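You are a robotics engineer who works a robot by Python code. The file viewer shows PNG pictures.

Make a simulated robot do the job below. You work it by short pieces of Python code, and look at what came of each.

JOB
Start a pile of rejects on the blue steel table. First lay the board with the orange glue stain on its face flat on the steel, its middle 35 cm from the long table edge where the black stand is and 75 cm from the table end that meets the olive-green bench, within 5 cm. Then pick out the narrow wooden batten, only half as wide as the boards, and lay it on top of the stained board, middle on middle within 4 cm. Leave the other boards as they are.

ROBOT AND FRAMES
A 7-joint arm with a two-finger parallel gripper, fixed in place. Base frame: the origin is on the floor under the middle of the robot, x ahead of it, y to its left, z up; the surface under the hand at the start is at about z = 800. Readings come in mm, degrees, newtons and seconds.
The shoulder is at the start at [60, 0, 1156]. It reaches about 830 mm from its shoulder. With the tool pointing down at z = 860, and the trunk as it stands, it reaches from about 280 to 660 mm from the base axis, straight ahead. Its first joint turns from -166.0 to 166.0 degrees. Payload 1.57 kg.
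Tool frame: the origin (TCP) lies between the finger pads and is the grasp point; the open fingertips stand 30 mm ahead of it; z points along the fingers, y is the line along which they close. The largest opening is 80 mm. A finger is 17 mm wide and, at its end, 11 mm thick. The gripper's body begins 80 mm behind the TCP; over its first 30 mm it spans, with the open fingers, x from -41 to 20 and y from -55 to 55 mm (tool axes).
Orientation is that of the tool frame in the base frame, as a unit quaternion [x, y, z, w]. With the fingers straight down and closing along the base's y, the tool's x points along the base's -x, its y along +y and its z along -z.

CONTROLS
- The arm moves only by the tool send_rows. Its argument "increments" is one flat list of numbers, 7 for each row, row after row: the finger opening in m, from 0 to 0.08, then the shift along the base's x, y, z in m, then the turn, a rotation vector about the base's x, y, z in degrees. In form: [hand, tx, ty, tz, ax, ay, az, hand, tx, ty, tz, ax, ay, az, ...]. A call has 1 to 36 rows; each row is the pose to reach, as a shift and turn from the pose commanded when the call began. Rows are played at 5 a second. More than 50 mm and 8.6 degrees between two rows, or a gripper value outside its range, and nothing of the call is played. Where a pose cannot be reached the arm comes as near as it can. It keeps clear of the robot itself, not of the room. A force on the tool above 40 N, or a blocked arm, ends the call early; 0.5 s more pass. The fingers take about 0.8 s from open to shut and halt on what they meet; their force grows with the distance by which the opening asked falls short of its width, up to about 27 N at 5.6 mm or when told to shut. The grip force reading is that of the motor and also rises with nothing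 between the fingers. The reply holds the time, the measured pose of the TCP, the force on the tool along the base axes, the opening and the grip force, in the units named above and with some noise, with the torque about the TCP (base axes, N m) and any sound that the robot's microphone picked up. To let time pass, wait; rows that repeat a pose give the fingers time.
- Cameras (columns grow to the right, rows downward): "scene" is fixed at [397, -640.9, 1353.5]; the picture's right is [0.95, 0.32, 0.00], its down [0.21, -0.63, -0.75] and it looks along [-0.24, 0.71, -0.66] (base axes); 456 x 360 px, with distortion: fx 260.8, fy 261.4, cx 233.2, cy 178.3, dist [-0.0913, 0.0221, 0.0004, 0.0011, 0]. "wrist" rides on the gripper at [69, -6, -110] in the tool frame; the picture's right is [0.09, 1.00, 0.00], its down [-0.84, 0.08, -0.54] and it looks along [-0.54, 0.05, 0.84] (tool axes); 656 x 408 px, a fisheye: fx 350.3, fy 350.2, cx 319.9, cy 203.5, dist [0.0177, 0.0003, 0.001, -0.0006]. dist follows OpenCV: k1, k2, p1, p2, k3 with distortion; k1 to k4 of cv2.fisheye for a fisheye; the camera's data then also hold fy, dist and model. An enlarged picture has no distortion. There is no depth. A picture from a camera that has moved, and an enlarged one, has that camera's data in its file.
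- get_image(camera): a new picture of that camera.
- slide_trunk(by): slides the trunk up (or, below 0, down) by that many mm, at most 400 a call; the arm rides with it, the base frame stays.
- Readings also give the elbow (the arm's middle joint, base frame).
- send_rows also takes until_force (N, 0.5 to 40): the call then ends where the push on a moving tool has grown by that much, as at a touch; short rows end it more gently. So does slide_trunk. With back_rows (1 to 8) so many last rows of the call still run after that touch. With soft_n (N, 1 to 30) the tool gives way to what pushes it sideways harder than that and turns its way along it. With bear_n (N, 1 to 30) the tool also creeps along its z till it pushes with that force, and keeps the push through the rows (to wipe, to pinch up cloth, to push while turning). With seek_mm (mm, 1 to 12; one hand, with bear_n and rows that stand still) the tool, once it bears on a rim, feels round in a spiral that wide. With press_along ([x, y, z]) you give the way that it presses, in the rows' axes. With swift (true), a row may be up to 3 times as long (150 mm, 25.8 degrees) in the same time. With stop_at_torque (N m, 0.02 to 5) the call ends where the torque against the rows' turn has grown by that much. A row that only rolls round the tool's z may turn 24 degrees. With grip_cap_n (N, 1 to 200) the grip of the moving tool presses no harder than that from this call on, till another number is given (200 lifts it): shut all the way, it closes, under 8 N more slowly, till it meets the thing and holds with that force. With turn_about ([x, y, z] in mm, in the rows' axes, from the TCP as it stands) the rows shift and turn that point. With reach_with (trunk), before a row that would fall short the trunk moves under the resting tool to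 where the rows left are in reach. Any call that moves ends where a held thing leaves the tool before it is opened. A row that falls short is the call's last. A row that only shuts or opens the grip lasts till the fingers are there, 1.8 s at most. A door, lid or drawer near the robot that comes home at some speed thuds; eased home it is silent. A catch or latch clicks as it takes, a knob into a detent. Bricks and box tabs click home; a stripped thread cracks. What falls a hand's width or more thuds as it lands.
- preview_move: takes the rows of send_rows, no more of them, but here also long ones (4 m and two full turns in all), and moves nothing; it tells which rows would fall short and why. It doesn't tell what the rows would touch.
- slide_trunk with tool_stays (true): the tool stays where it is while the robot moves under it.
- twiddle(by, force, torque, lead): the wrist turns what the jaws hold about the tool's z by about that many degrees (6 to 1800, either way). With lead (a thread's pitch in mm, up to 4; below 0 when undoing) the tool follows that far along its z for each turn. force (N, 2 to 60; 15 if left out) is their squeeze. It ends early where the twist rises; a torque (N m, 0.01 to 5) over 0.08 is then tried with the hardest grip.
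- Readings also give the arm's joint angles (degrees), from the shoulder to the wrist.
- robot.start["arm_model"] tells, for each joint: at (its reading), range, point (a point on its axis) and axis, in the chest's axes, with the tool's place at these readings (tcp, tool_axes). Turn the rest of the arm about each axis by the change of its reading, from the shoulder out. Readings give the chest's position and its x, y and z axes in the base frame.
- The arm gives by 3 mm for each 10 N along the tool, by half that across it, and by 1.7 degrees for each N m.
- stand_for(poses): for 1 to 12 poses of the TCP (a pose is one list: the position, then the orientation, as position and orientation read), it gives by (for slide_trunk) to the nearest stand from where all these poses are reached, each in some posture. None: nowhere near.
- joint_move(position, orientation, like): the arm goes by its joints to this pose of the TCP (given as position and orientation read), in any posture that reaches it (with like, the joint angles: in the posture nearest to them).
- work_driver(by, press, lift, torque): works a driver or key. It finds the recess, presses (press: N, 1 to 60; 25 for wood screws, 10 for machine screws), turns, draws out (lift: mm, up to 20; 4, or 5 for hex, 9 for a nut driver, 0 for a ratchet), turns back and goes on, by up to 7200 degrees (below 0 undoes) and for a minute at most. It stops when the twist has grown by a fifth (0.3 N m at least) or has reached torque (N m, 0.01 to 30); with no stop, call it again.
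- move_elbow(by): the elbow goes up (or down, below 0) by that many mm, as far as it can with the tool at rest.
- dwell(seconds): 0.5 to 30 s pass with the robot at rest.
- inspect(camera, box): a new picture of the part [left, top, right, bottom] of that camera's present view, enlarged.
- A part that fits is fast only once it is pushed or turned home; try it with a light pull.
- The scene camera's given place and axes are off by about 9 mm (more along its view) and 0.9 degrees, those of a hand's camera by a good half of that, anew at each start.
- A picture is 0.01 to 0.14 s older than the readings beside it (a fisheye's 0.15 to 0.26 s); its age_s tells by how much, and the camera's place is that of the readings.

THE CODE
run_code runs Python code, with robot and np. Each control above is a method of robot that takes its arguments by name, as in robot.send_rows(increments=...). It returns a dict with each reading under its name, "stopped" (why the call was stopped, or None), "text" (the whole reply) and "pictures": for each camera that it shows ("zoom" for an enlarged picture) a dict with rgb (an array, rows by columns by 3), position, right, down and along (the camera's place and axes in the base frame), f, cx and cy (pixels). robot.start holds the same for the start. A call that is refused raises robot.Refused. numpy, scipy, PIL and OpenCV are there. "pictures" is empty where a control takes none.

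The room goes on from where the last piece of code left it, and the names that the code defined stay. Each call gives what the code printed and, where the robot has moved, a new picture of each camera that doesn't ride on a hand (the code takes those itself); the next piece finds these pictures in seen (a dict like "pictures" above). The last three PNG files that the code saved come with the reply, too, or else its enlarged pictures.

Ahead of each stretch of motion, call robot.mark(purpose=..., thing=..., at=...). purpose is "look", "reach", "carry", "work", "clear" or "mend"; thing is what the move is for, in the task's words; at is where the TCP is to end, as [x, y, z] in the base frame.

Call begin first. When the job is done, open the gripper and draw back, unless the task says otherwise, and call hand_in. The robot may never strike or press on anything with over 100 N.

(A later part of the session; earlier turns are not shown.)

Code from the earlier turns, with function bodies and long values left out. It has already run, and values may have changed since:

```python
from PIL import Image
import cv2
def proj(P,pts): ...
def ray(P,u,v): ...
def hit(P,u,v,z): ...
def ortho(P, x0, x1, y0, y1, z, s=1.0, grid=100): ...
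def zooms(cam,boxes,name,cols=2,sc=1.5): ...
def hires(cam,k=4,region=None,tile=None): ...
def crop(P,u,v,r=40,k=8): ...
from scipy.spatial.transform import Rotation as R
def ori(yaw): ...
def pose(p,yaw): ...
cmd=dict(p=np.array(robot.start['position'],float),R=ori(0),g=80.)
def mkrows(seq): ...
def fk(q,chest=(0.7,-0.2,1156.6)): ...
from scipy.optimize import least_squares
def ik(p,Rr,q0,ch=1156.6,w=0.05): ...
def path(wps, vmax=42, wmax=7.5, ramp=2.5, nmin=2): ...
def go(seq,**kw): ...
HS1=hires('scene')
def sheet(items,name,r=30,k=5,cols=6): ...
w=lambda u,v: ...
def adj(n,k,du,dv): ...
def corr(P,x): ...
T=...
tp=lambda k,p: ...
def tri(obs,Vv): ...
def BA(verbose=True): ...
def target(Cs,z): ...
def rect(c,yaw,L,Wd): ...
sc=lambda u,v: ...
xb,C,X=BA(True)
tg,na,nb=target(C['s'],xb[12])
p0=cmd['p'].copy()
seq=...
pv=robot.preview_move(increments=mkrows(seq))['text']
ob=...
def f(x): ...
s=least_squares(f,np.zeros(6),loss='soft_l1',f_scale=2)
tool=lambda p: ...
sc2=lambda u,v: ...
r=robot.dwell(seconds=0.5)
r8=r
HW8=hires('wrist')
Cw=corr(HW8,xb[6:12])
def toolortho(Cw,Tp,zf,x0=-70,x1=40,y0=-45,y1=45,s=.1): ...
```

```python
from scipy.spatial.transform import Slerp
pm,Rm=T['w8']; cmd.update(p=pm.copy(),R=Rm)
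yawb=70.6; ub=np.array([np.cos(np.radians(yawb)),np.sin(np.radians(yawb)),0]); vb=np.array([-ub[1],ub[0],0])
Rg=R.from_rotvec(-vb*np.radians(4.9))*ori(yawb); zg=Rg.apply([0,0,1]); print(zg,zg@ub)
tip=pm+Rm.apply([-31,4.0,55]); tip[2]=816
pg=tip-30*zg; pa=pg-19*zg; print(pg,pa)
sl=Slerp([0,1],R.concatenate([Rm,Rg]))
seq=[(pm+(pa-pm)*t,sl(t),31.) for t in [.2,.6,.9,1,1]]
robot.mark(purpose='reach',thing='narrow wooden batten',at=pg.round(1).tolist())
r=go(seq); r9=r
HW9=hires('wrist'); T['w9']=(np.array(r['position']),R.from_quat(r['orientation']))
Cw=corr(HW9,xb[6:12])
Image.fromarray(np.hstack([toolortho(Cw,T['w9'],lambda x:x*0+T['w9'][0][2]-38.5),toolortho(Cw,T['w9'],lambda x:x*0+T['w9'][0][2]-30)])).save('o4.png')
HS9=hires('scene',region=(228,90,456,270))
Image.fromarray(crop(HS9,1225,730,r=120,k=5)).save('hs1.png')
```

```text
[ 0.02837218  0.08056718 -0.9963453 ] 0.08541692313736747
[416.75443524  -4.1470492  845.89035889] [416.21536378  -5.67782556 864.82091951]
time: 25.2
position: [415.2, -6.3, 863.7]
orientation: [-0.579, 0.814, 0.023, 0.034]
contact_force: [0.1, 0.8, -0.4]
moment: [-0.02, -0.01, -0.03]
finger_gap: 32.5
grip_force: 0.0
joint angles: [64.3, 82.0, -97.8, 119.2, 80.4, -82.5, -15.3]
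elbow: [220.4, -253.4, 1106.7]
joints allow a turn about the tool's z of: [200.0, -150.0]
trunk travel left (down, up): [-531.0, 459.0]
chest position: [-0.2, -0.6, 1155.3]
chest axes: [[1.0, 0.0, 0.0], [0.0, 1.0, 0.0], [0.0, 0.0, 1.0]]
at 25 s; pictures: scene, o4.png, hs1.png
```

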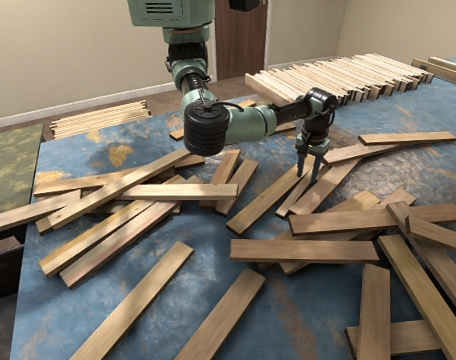

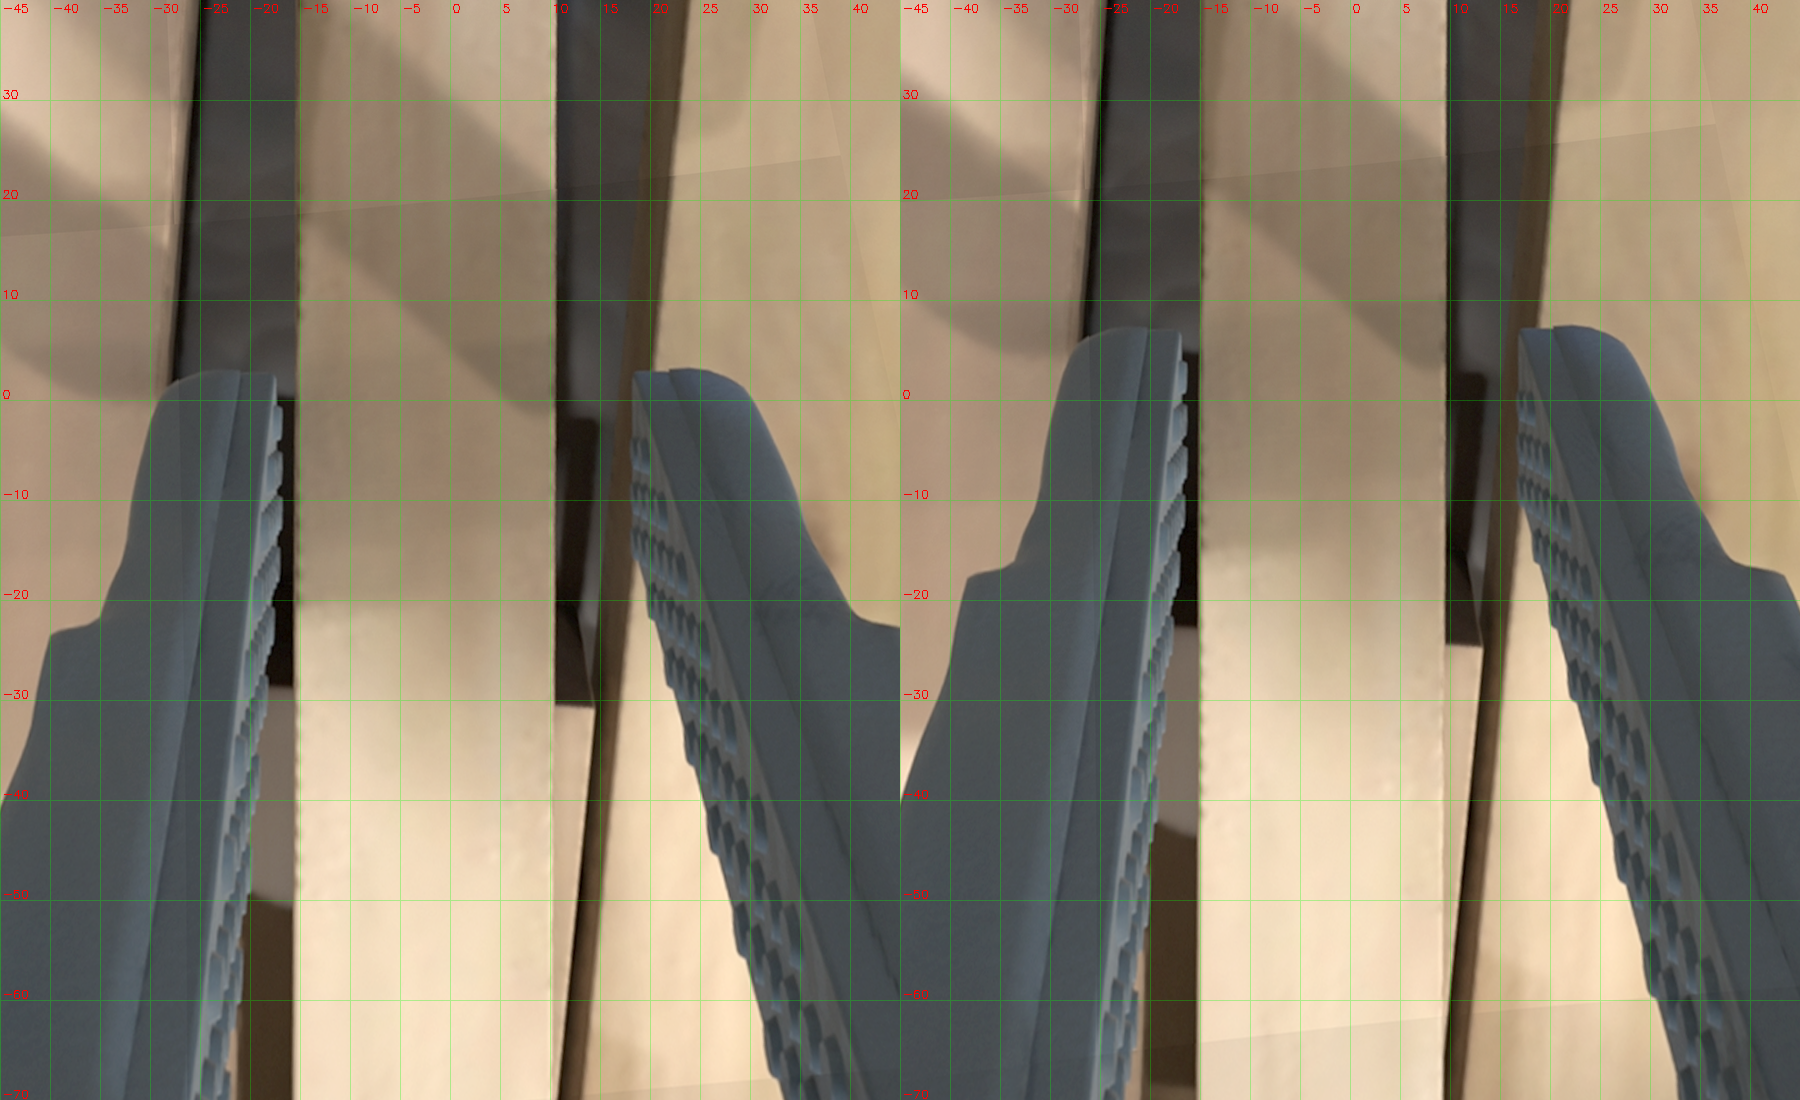

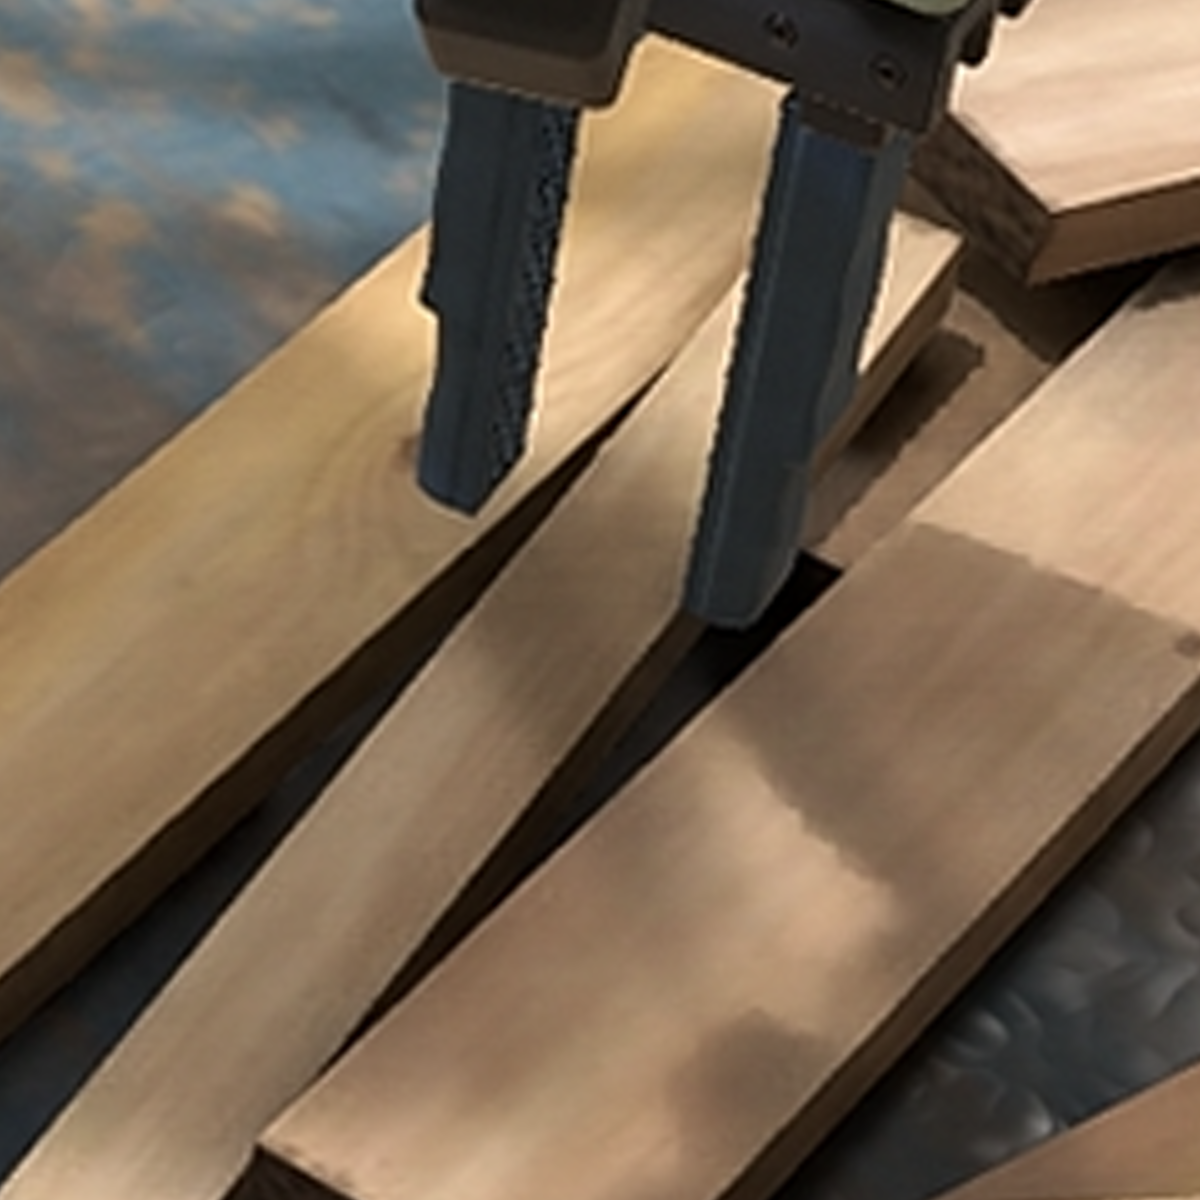

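```python
p0=cmd['p'].copy()
seq=[(p0+zg*d-vb*.35,Rg,31.) for d in [3,7,11,14.5,17,18]]
r=go(seq,until_force=4)
if r['stopped'] is None or r['position'][2]<847:
    r=go([(cmd['p'].copy(),cmd['R'],0.)]*2)
r10=r
HW10=hires('wrist'); T['w10']=(np.array(r['position']),R.from_quat(r['orientation']))
Cw=corr(HW10,xb[6:12])
Image.fromarray(toolortho(Cw,T['w10'],lambda x:x*0+T['w10'][0][2]-19)).save('o4.png')
HS10=hires('scene',region=(228,90,456,270))
Image.fromarray(crop(HS10,1215,750,r=150,k=4)).save('hs1.png')
```

```text
time: 26.6
position: [415.6, -3.7, 846.9]
orientation: [-0.579, 0.814, 0.023, 0.035]
contact_force: [0.2, 0.5, 2.5]
moment: [0.0, 0.05, -0.02]
finger_gap: 32.5
grip_force: 0.0
joint angles: [64.0, 80.3, -100.0, 118.3, 77.9, -81.2, -15.4]
elbow: [217.2, -251.4, 1098.9]
joints allow a turn about the tool's z of: [200.0, -150.0]
trunk travel left (down, up): [-531.0, 459.0]
chest position: [-0.2, -0.6, 1155.3]
chest axes: [[1.0, 0.0, 0.0001], [0.0, 1.0, 0.0], [-0.0001, 0.0, 1.0]]
time: 27.4
position: [415.3, -3.7, 846.9]
orientation: [-0.579, 0.814, 0.029, 0.036]
contact_force: [-0.1, 0.5, 3.6]
mean force: [0.03, 0.52, 2.72]
moment: [-0.05, 0.0, 0.02]
finger_gap: 25.2
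grip_force: 26.6
joint angles: [64.2, 80.1, -99.9, 118.2, 78.2, -81.1, -15.8]
elbow: [217.6, -252.1, 1098.0]
joints allow a turn about the tool's z of: [200.0, -150.0]
trunk travel left (down, up): [-531.0, 459.0]
chest position: [-0.4, -0.6, 1155.3]
chest axes: [[1.0, 0.0, 0.0003], [0.0, 1.0, 0.0], [-0.0003, 0.0, 1.0]]
at 27 s; pictures: scene, o4.png, hs1.png
```

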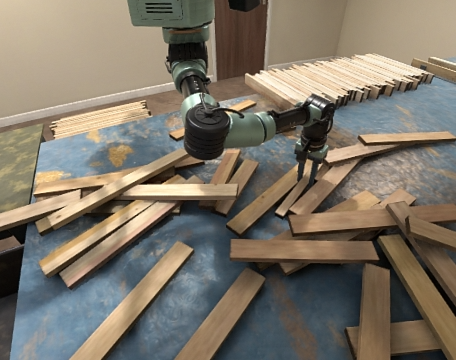

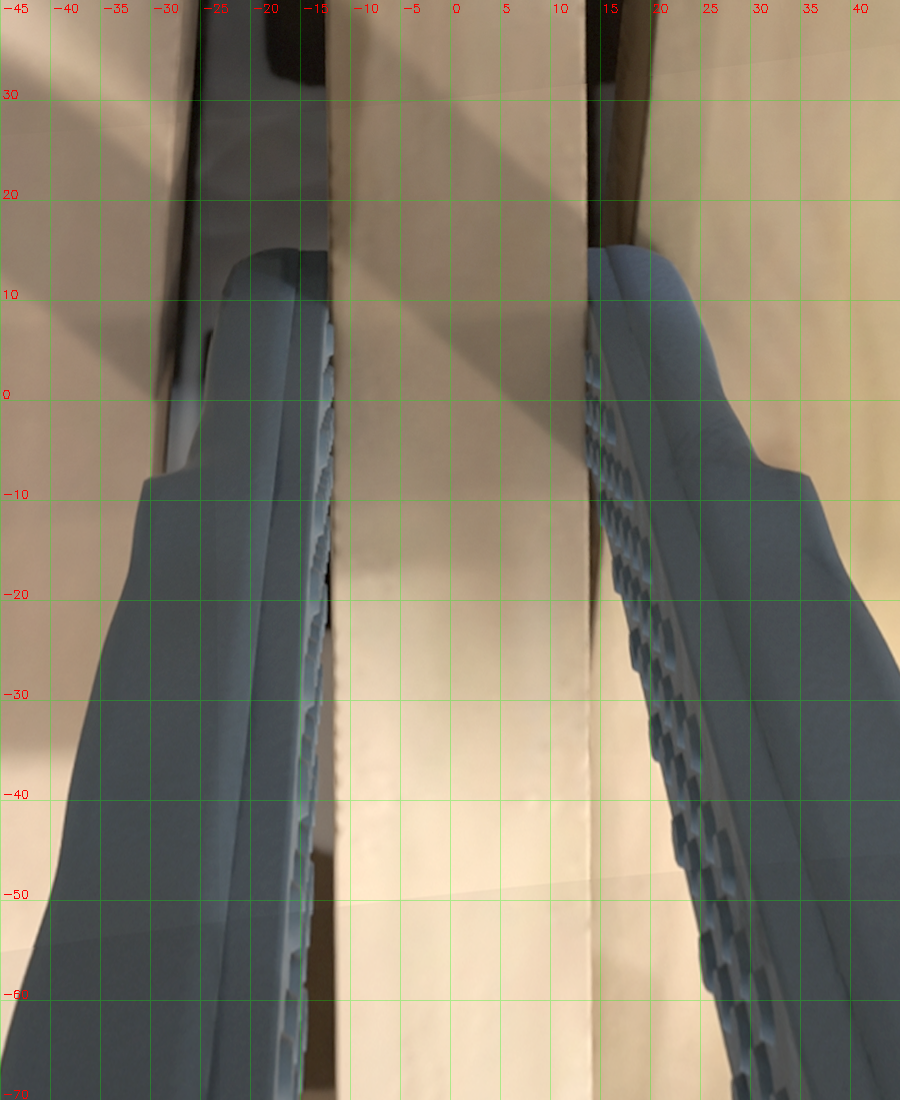

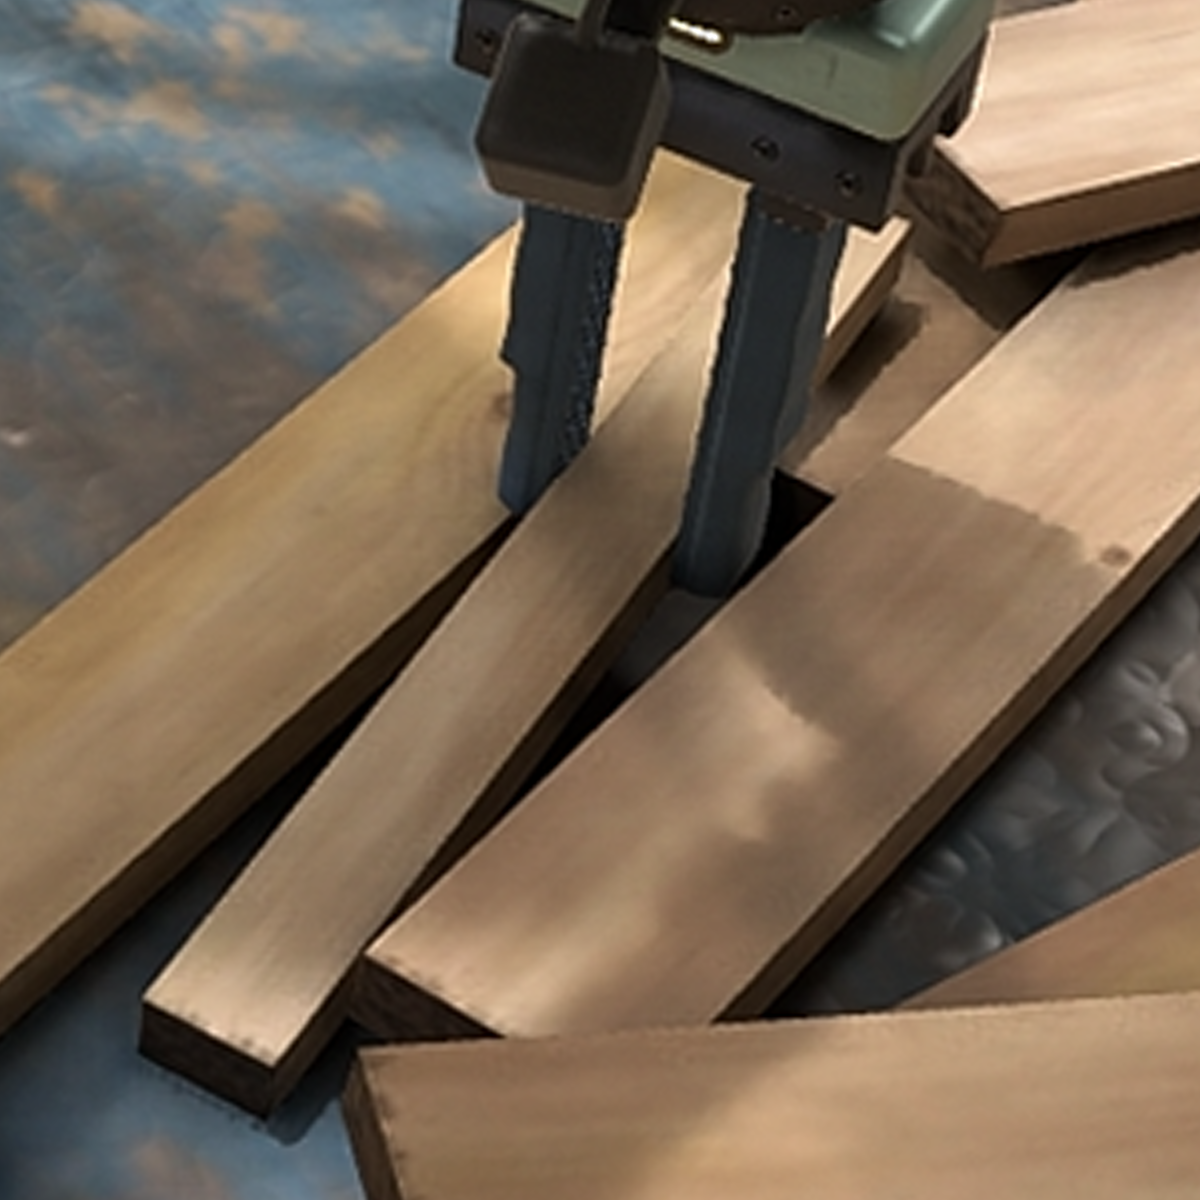

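```python
p0=cmd['p'].copy(); Rkeep=cmd['R']; cmd['R']=ori(yawb)
seq=path([(*(p0+vb*1.0+[0,0,22]),yawb,0),(*(p0+vb*9+[0,0,42]),yawb-.5,0),(312,128,890,56,0),(200,218,882,42.5,0),(174.8,232.8,862,41,0)],vmax=24,ramp=4)
cmd['R']=Rkeep
out=[]
for i,(p,Rr,g) in enumerate(seq):
    t=4.9*float(np.clip(1-(i-1)/5,0,1)); out.append((p,R.from_rotvec(-Rr.apply([0,1,0])*np.radians(t))*Rr,g))
seq=out
for s in seq[:7]: print(s[0].round(1),(s[1]*Rkeep.inv()).as_rotvec(degrees=True).round(1))
pv=robot.preview_move(increments=mkrows(seq))['text']; print(len(seq),pv)
if pv.startswith('every'):
    robot.mark(purpose='carry',thing='narrow wooden batten',at=[175,233,847])
    r=go(seq); r11=r
    HS11=hires('scene'); HW11=hires('wrist')
    Image.fromarray(HS11['rgb'][360:1000,700:1500]).resize((1600,1280),Image.BICUBIC).save('hs1.png')
    Image.fromarray(HW11['rgb']).resize((1968,1224),Image.LANCZOS).save('hw1.png')
```

```text
[417.   -4.3 849.7] [0. 0. 0.]
[416.8  -4.2 858.3] [0. 0. 0.]
[415.6  -3.9 872.4] [-0.9  0.3 -0. ]
[ 4.074e+02 -8.000e-01  8.889e+02] [-1.8  0.7 -0.6]
[391.3  15.  889.4] [-2.8  1.  -2.5]
[378.1  33.5 889.7] [-3.6  1.4 -4.4]
[365.8  52.6 889.8] [-4.5  1.9 -6.3]
21 every row is in reach
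time: 32.2
position: [172.5, 230.1, 861.3]
orientation: [-0.351, 0.936, 0.0, 0.001]
contact_force: [0.2, -0.2, -0.6]
moment: [0.02, -0.05, 0.02]
finger_gap: 25.2
grip_force: 26.6
joint angles: [8.8, 73.7, -100.4, 139.2, 71.4, -95.6, 89.9]
elbow: [348.4, -13.9, 1066.2]
joints allow a turn about the tool's z of: [90.0, -270.0]
trunk travel left (down, up): [-531.0, 459.0]
chest position: [-0.2, -0.6, 1155.8]
chest axes: [[1.0, 0.0, 0.0], [0.0, 1.0, 0.0], [0.0, 0.0, 1.0]]
at 32 s; pictures: scene, hs1.png, hw1.png
```

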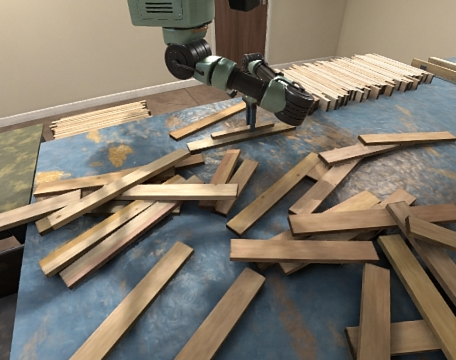

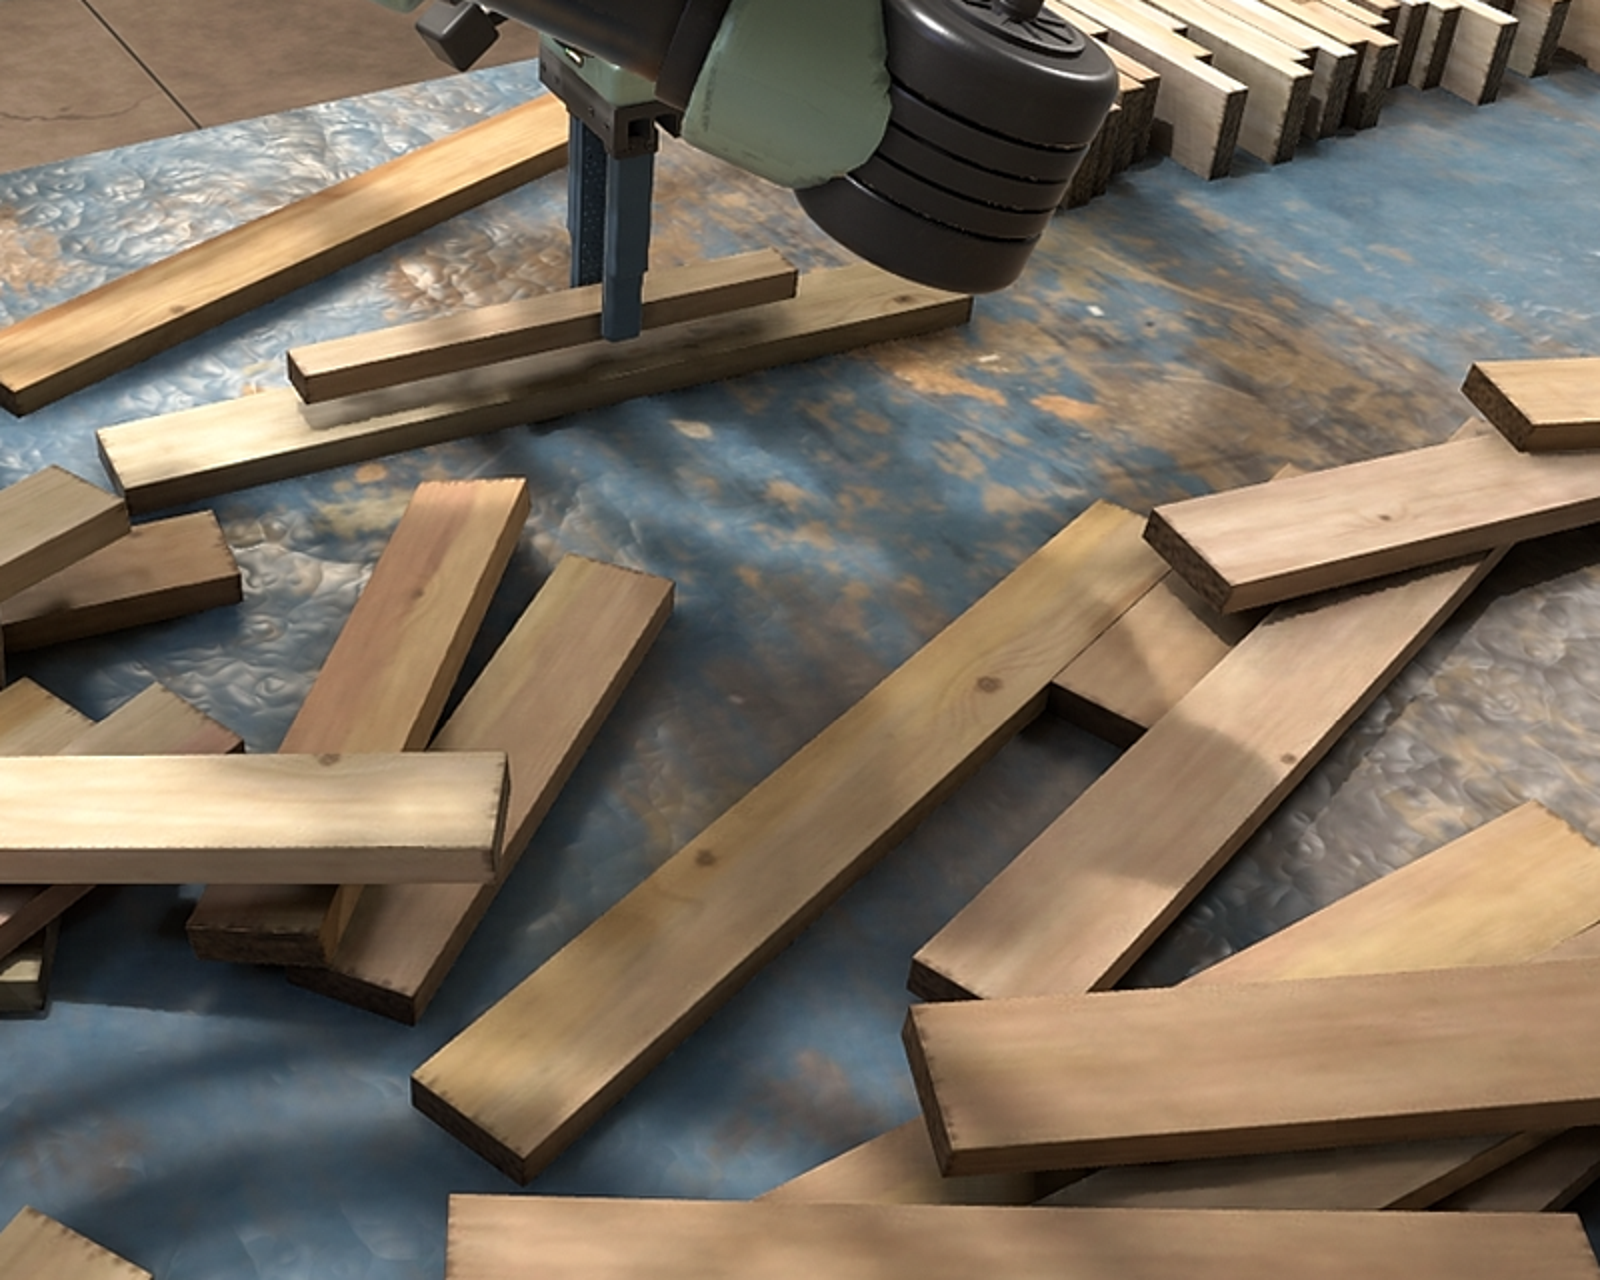

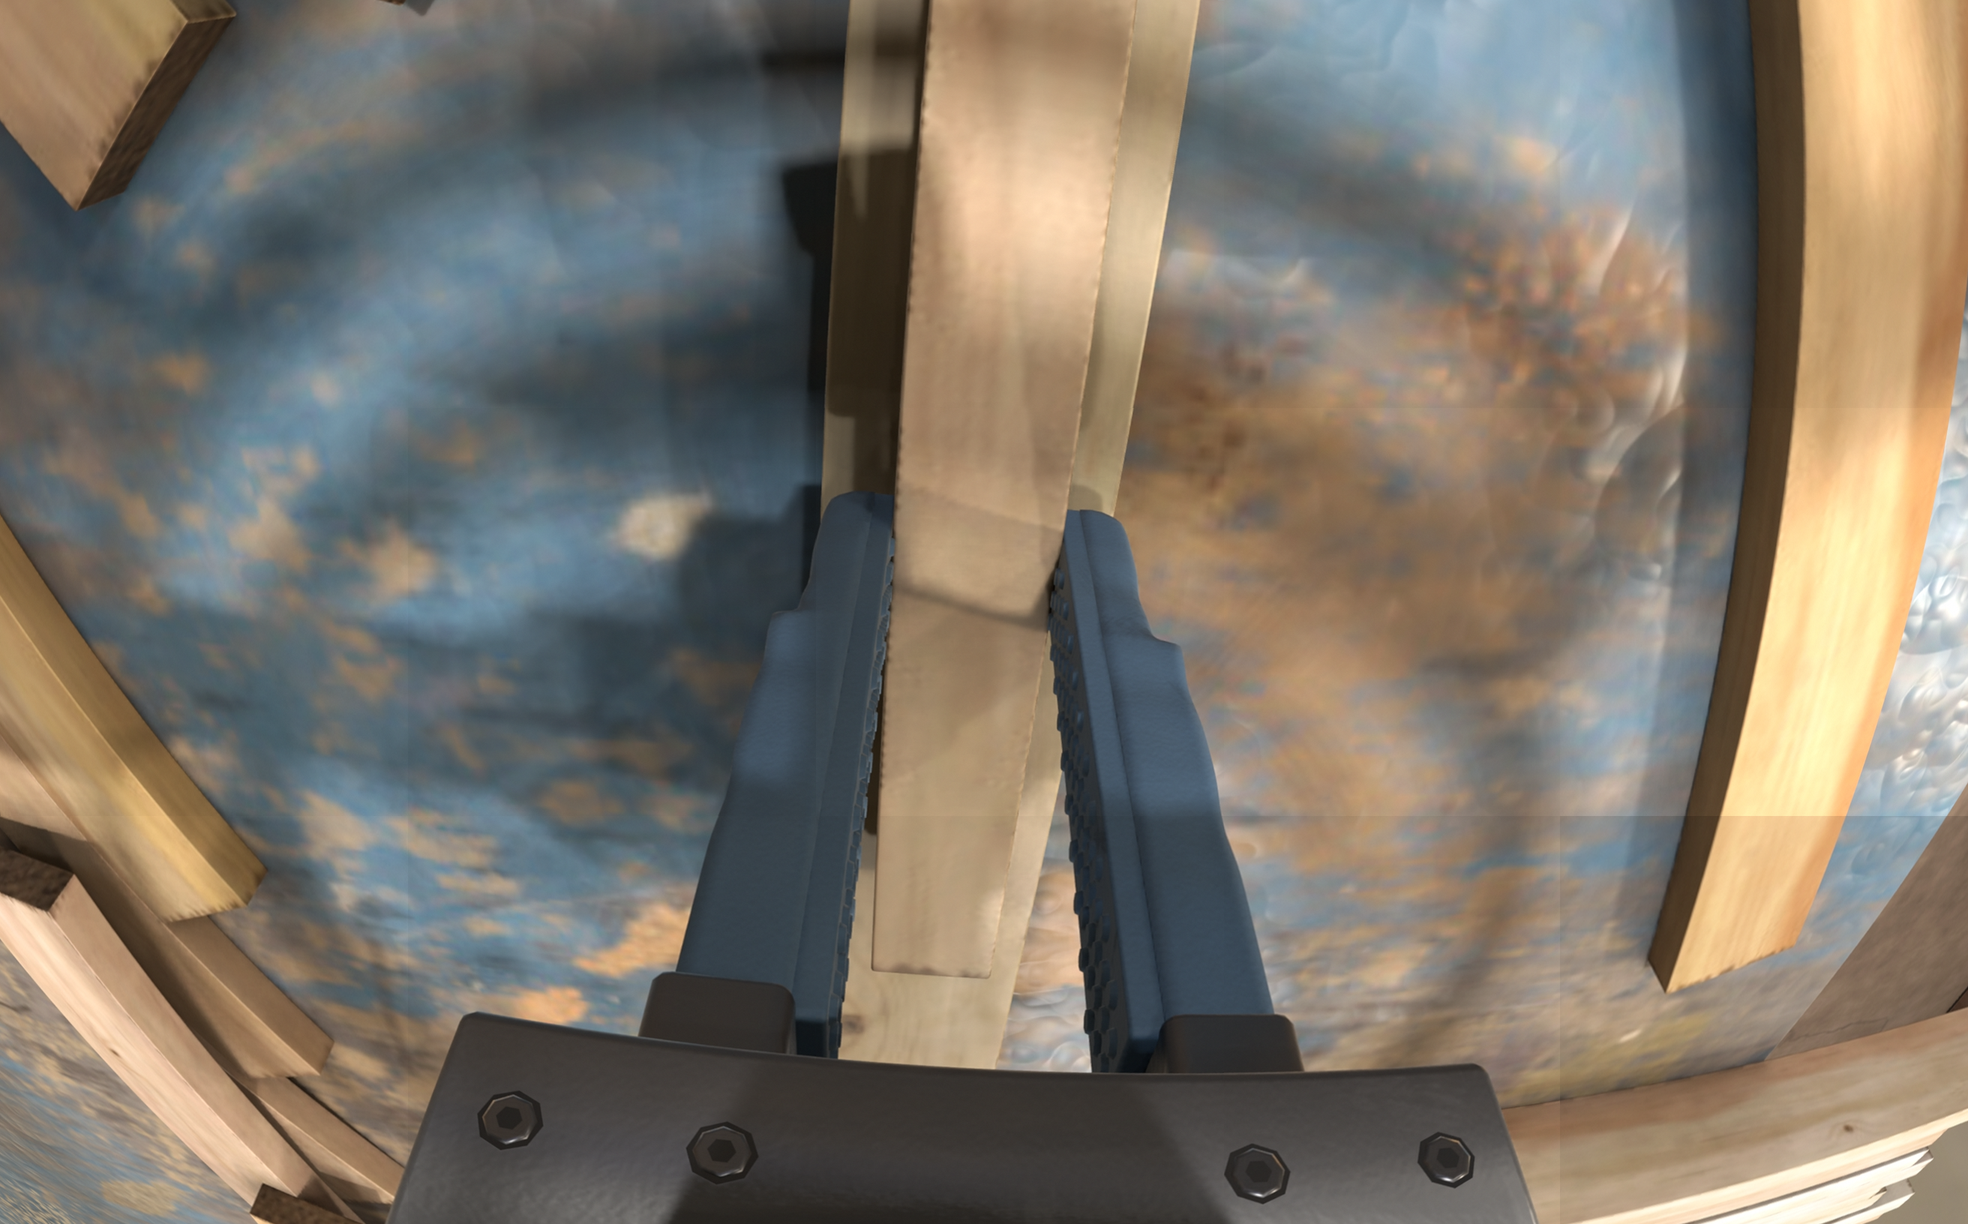

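```python
p0=cmd['p'].copy()
seq=[(p0+np.array([2.2,2.6,0])*min(1,d/7)-[0,0,d],ori(41),0.) for d in [3.5,7.5,10,11.5,13,14.2,15.4,16.6]]
robot.mark(purpose='carry',thing='narrow wooden batten',at=[175,233,848])
r=go(seq,until_force=2.5)
HS12=hires('scene',region=(114,90,342,180))
Image.fromarray(HS12['rgb'][420:660,720:1220]).resize((1500,720),Image.BICUBIC).save('hs1.png')
```

```text
time: 33.9
position: [175.1, 235.3, 849.2]
orientation: [-0.35, 0.937, 0.002, 0.003]
contact_force: [-0.8, -0.1, 0.6]
moment: [0.01, 0.01, -0.01]
finger_gap: 25.2
grip_force: 27.0
joint angles: [8.8, 72.9, -102.4, 138.0, 69.0, -94.5, 89.1]
elbow: [346.1, -15.3, 1057.8]
joints allow a turn about the tool's z of: [90.0, -270.0]
trunk travel left (down, up): [-530.0, 460.0]
chest position: [-0.2, -0.6, 1155.8]
chest axes: [[1.0, 0.0, 0.0], [0.0, 1.0, 0.0], [0.0, 0.0, 1.0]]
stopped in row 6: the force on the tool changed by as much as was asked; the commanded pose now lies on the row's line, as far along as the tool got
at 34 s; pictures: scene, hs1.png
```

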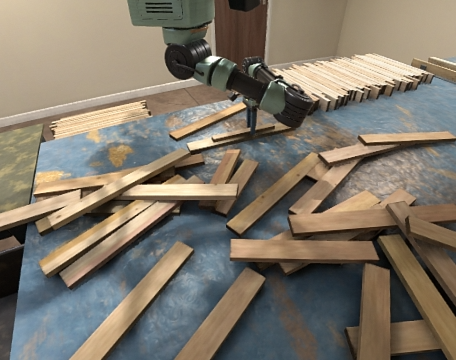

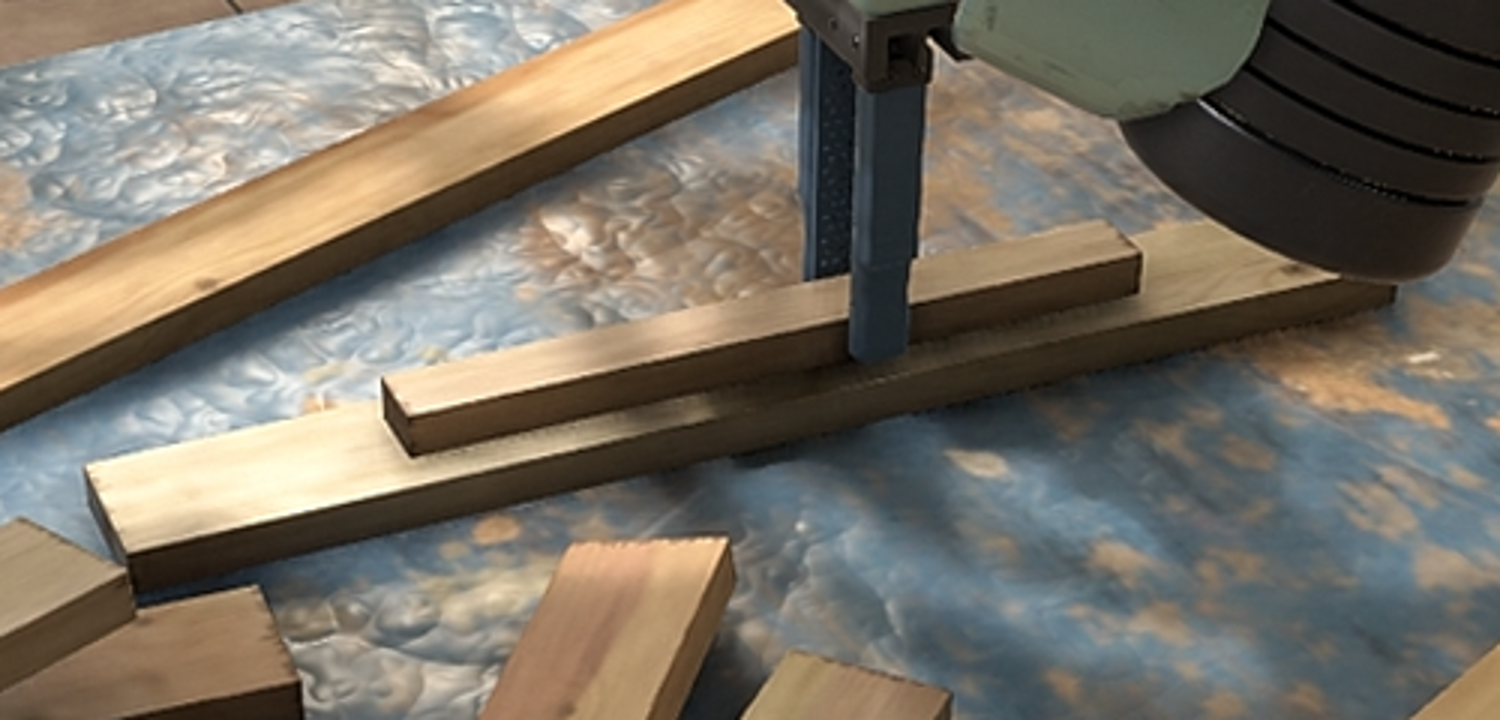

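```python
cmd['R']=ori(41); p0=cmd['p'].copy(); cmd['g']=50.
seq=[(p0,ori(41),50.)]+path([(180,238,890,41,72),(270,285,975,41,80)],vmax=38,ramp=2.5)
pv=robot.preview_move(increments=mkrows(seq))['text']; print(len(seq),pv)
if pv.startswith('every'):
    robot.mark(purpose='clear',thing='narrow wooden batten',at=[270,285,975])
    r=go(seq)
    HS13=hires('scene'); Cs=corr(HS13,xb[:6])
    Image.fromarray(HS13['rgb']).save('hs1.png')
    Image.fromarray(cv2.absdiff(HS13['rgb'],HS1['rgb'])).resize((1368,1080)).save('df.png')
    Image.fromarray(np.hstack([ortho(Cs,-80,380,0,420,811.6,s=.6,grid=50),ortho(Cs,-80,380,0,420,826,s=.6,grid=50)])).save('o4.png')
    m=np.array([150.9,214.7]); print(350+(m-tg)@na,750+(m-tg)@nb)
```

```text
9 every row is in reach
time: 36.3
position: [271.8, 285.0, 974.0]
orientation: [-0.351, 0.937, 0.0, 0.001]
contact_force: [0.4, 0.5, 0.3]
moment: [-0.04, -0.01, 0.03]
finger_gap: 79.8
grip_force: 0.0
joint angles: [5.7, 89.2, -81.9, 119.0, 93.1, -97.6, 72.4]
elbow: [362.9, 0.4, 1158.1]
joints allow a turn about the tool's z of: [100.0, -240.0]
trunk travel left (down, up): [-530.0, 460.0]
chest position: [0.0, -0.3, 1159.4]
chest axes: [[1.0, 0.0, -0.0001], [0.0, 1.0, 0.0], [0.0001, 0.0, 1.0]]
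352.5357463255335 762.5812198203632
at 36 s; pictures: scene, hs1.png, df.png, o4.png
```

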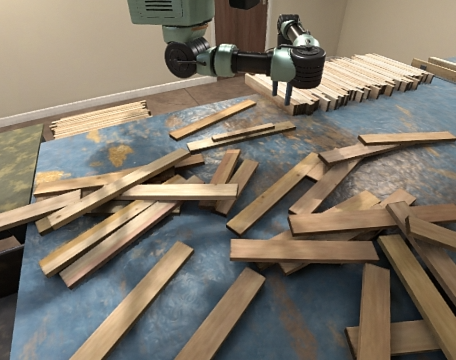

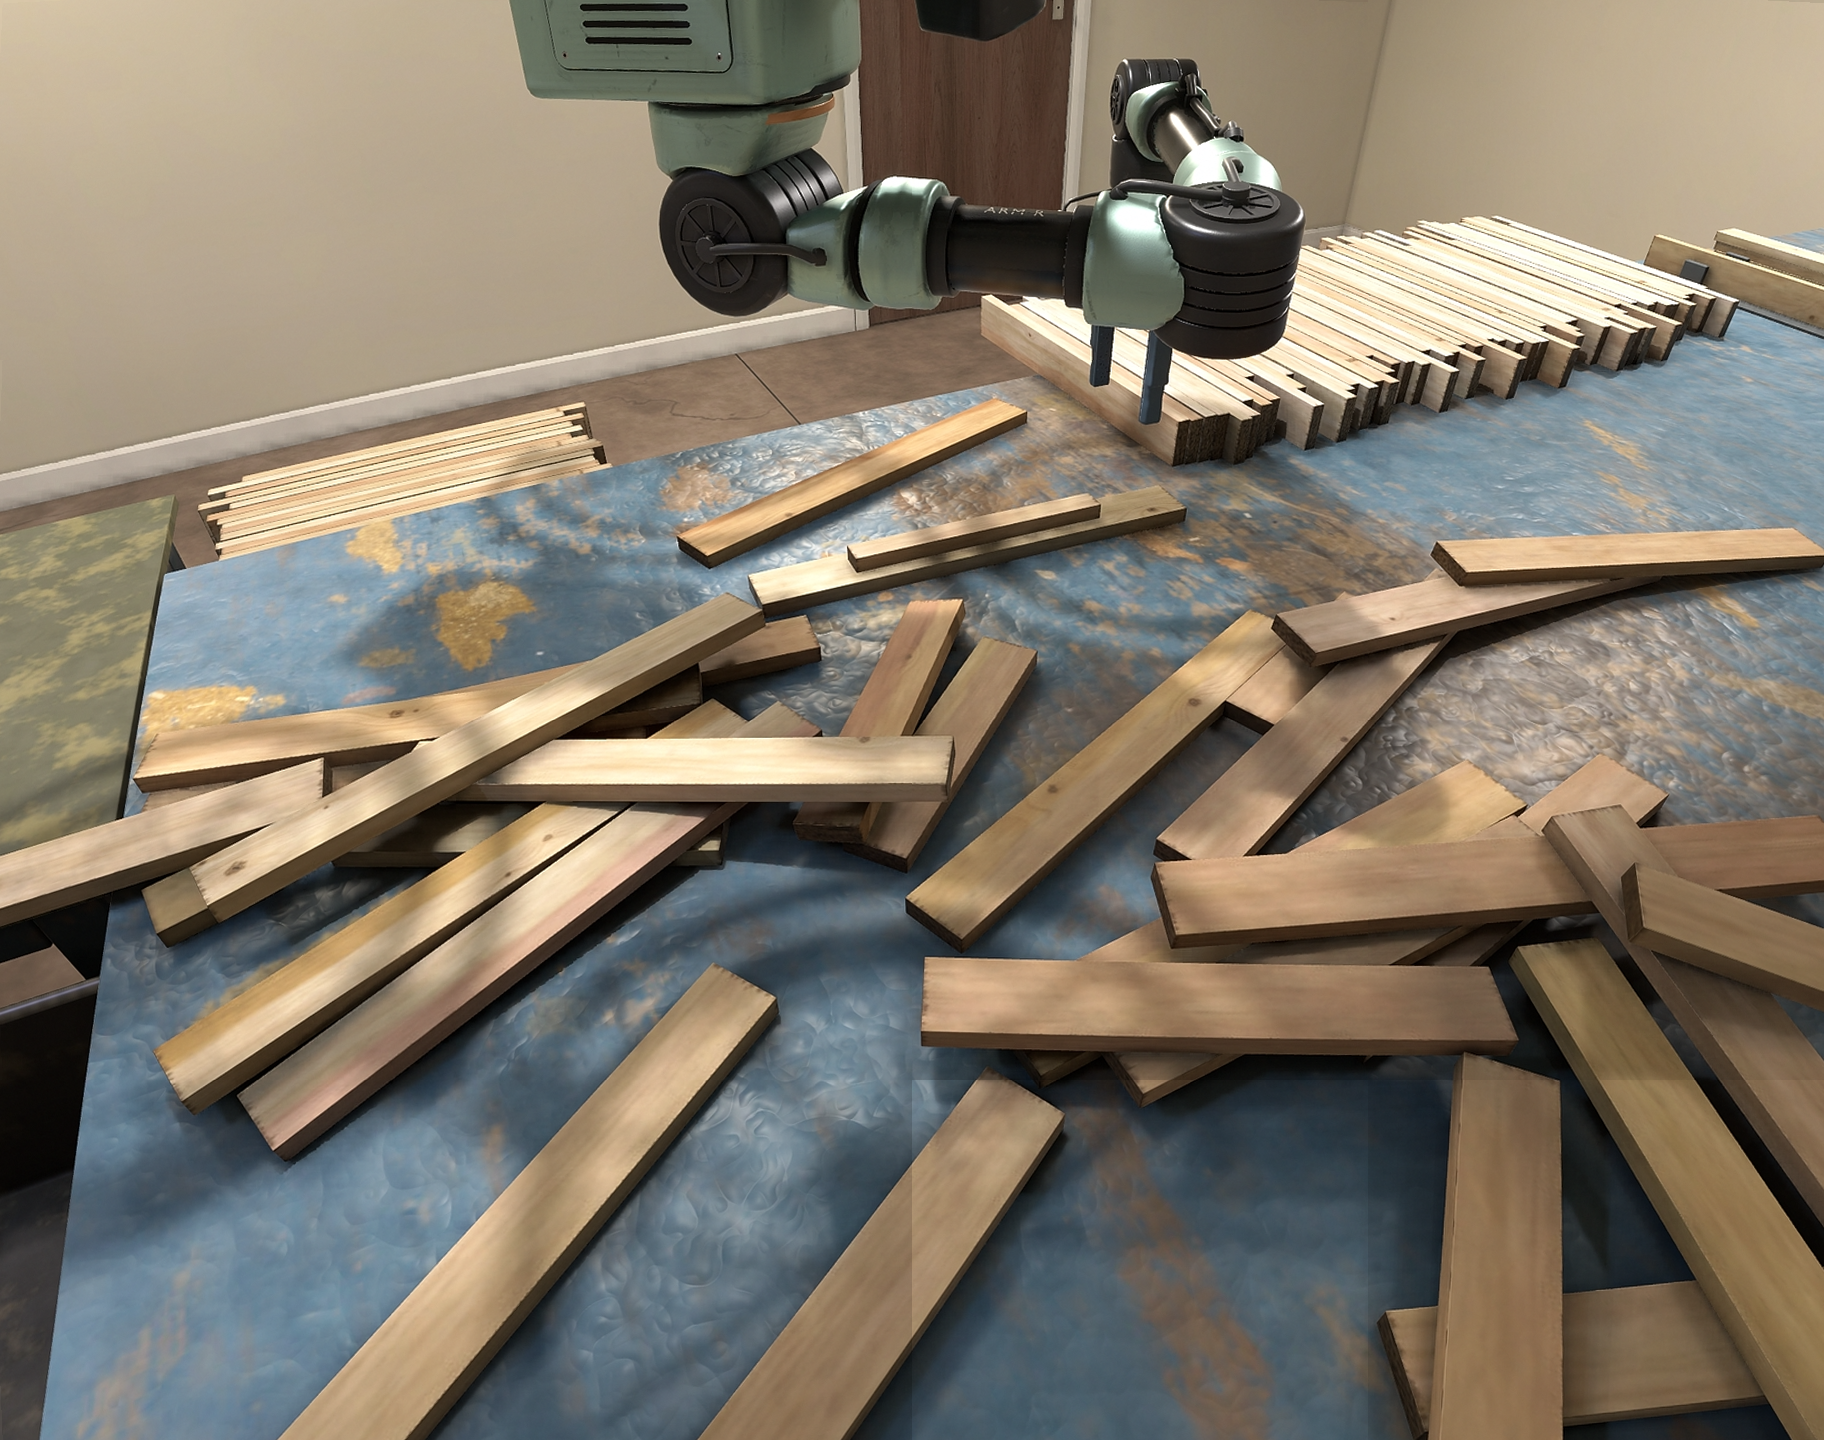

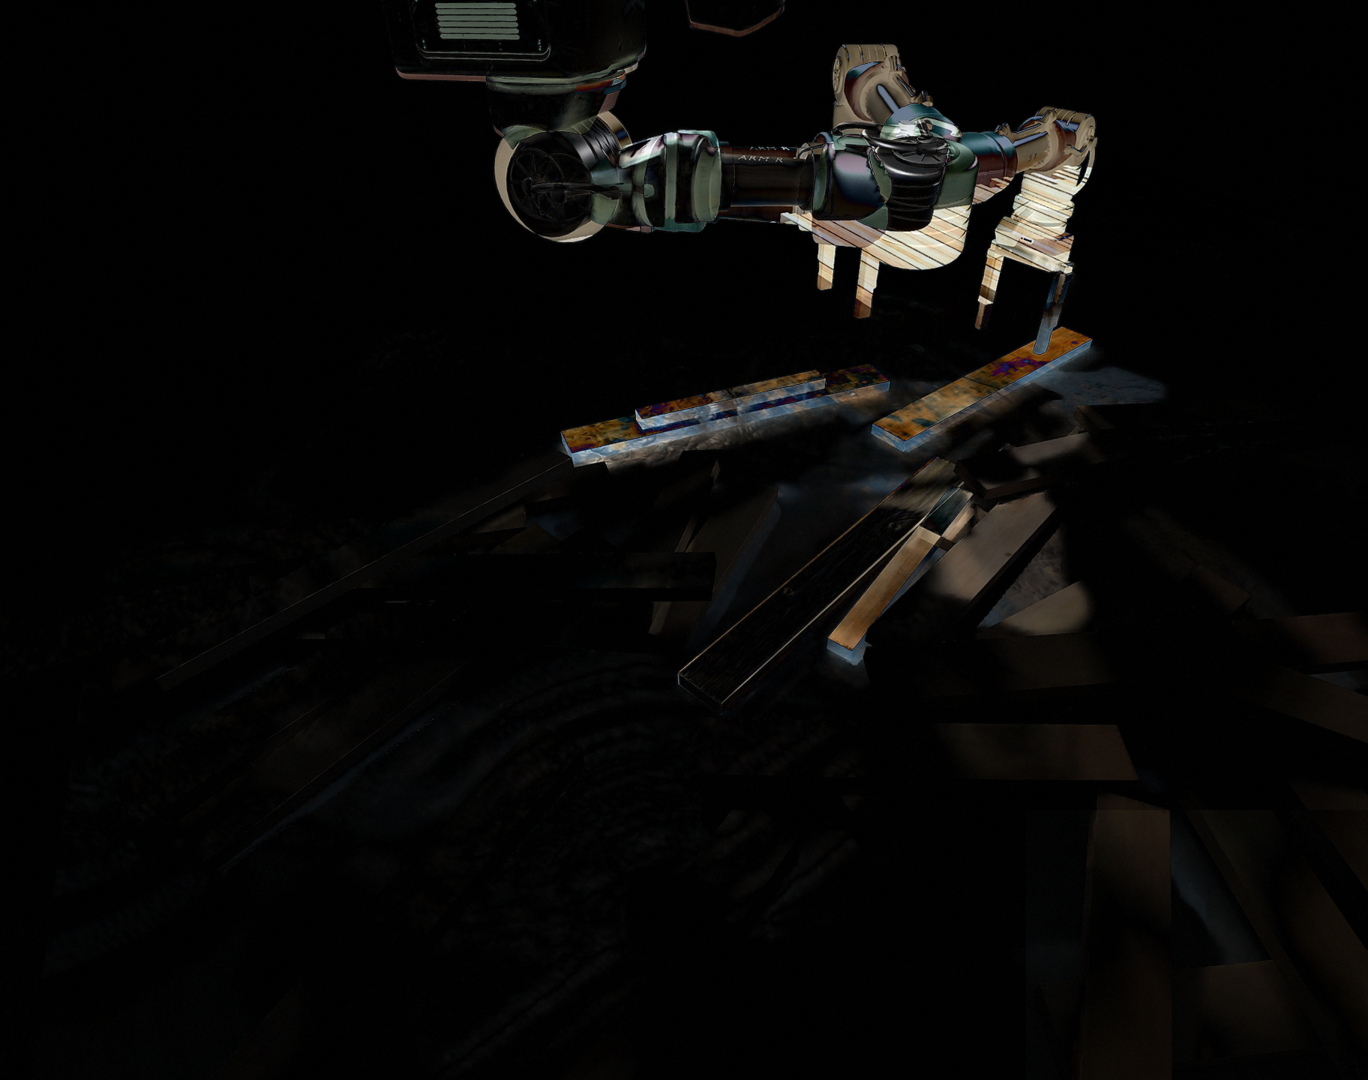

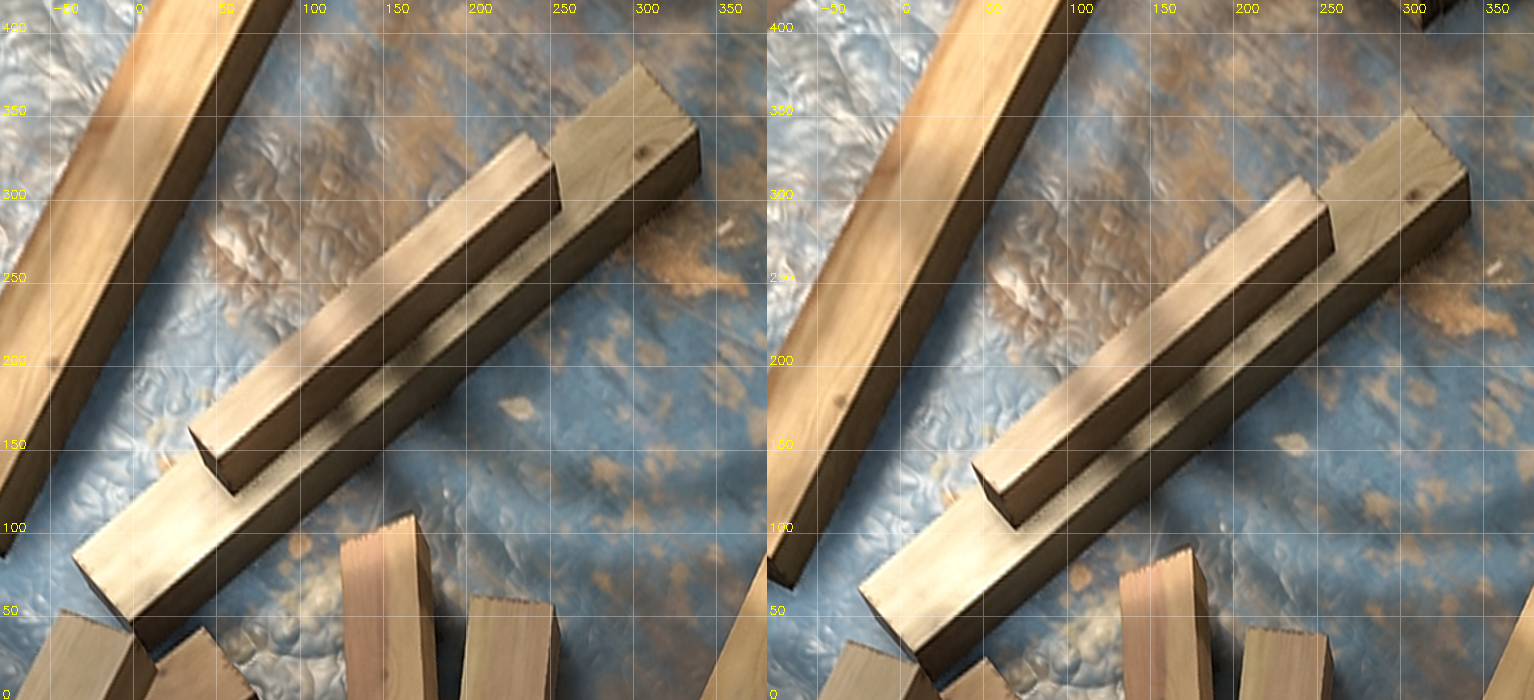

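Request:
hand_in()

```text
Handed in.
```

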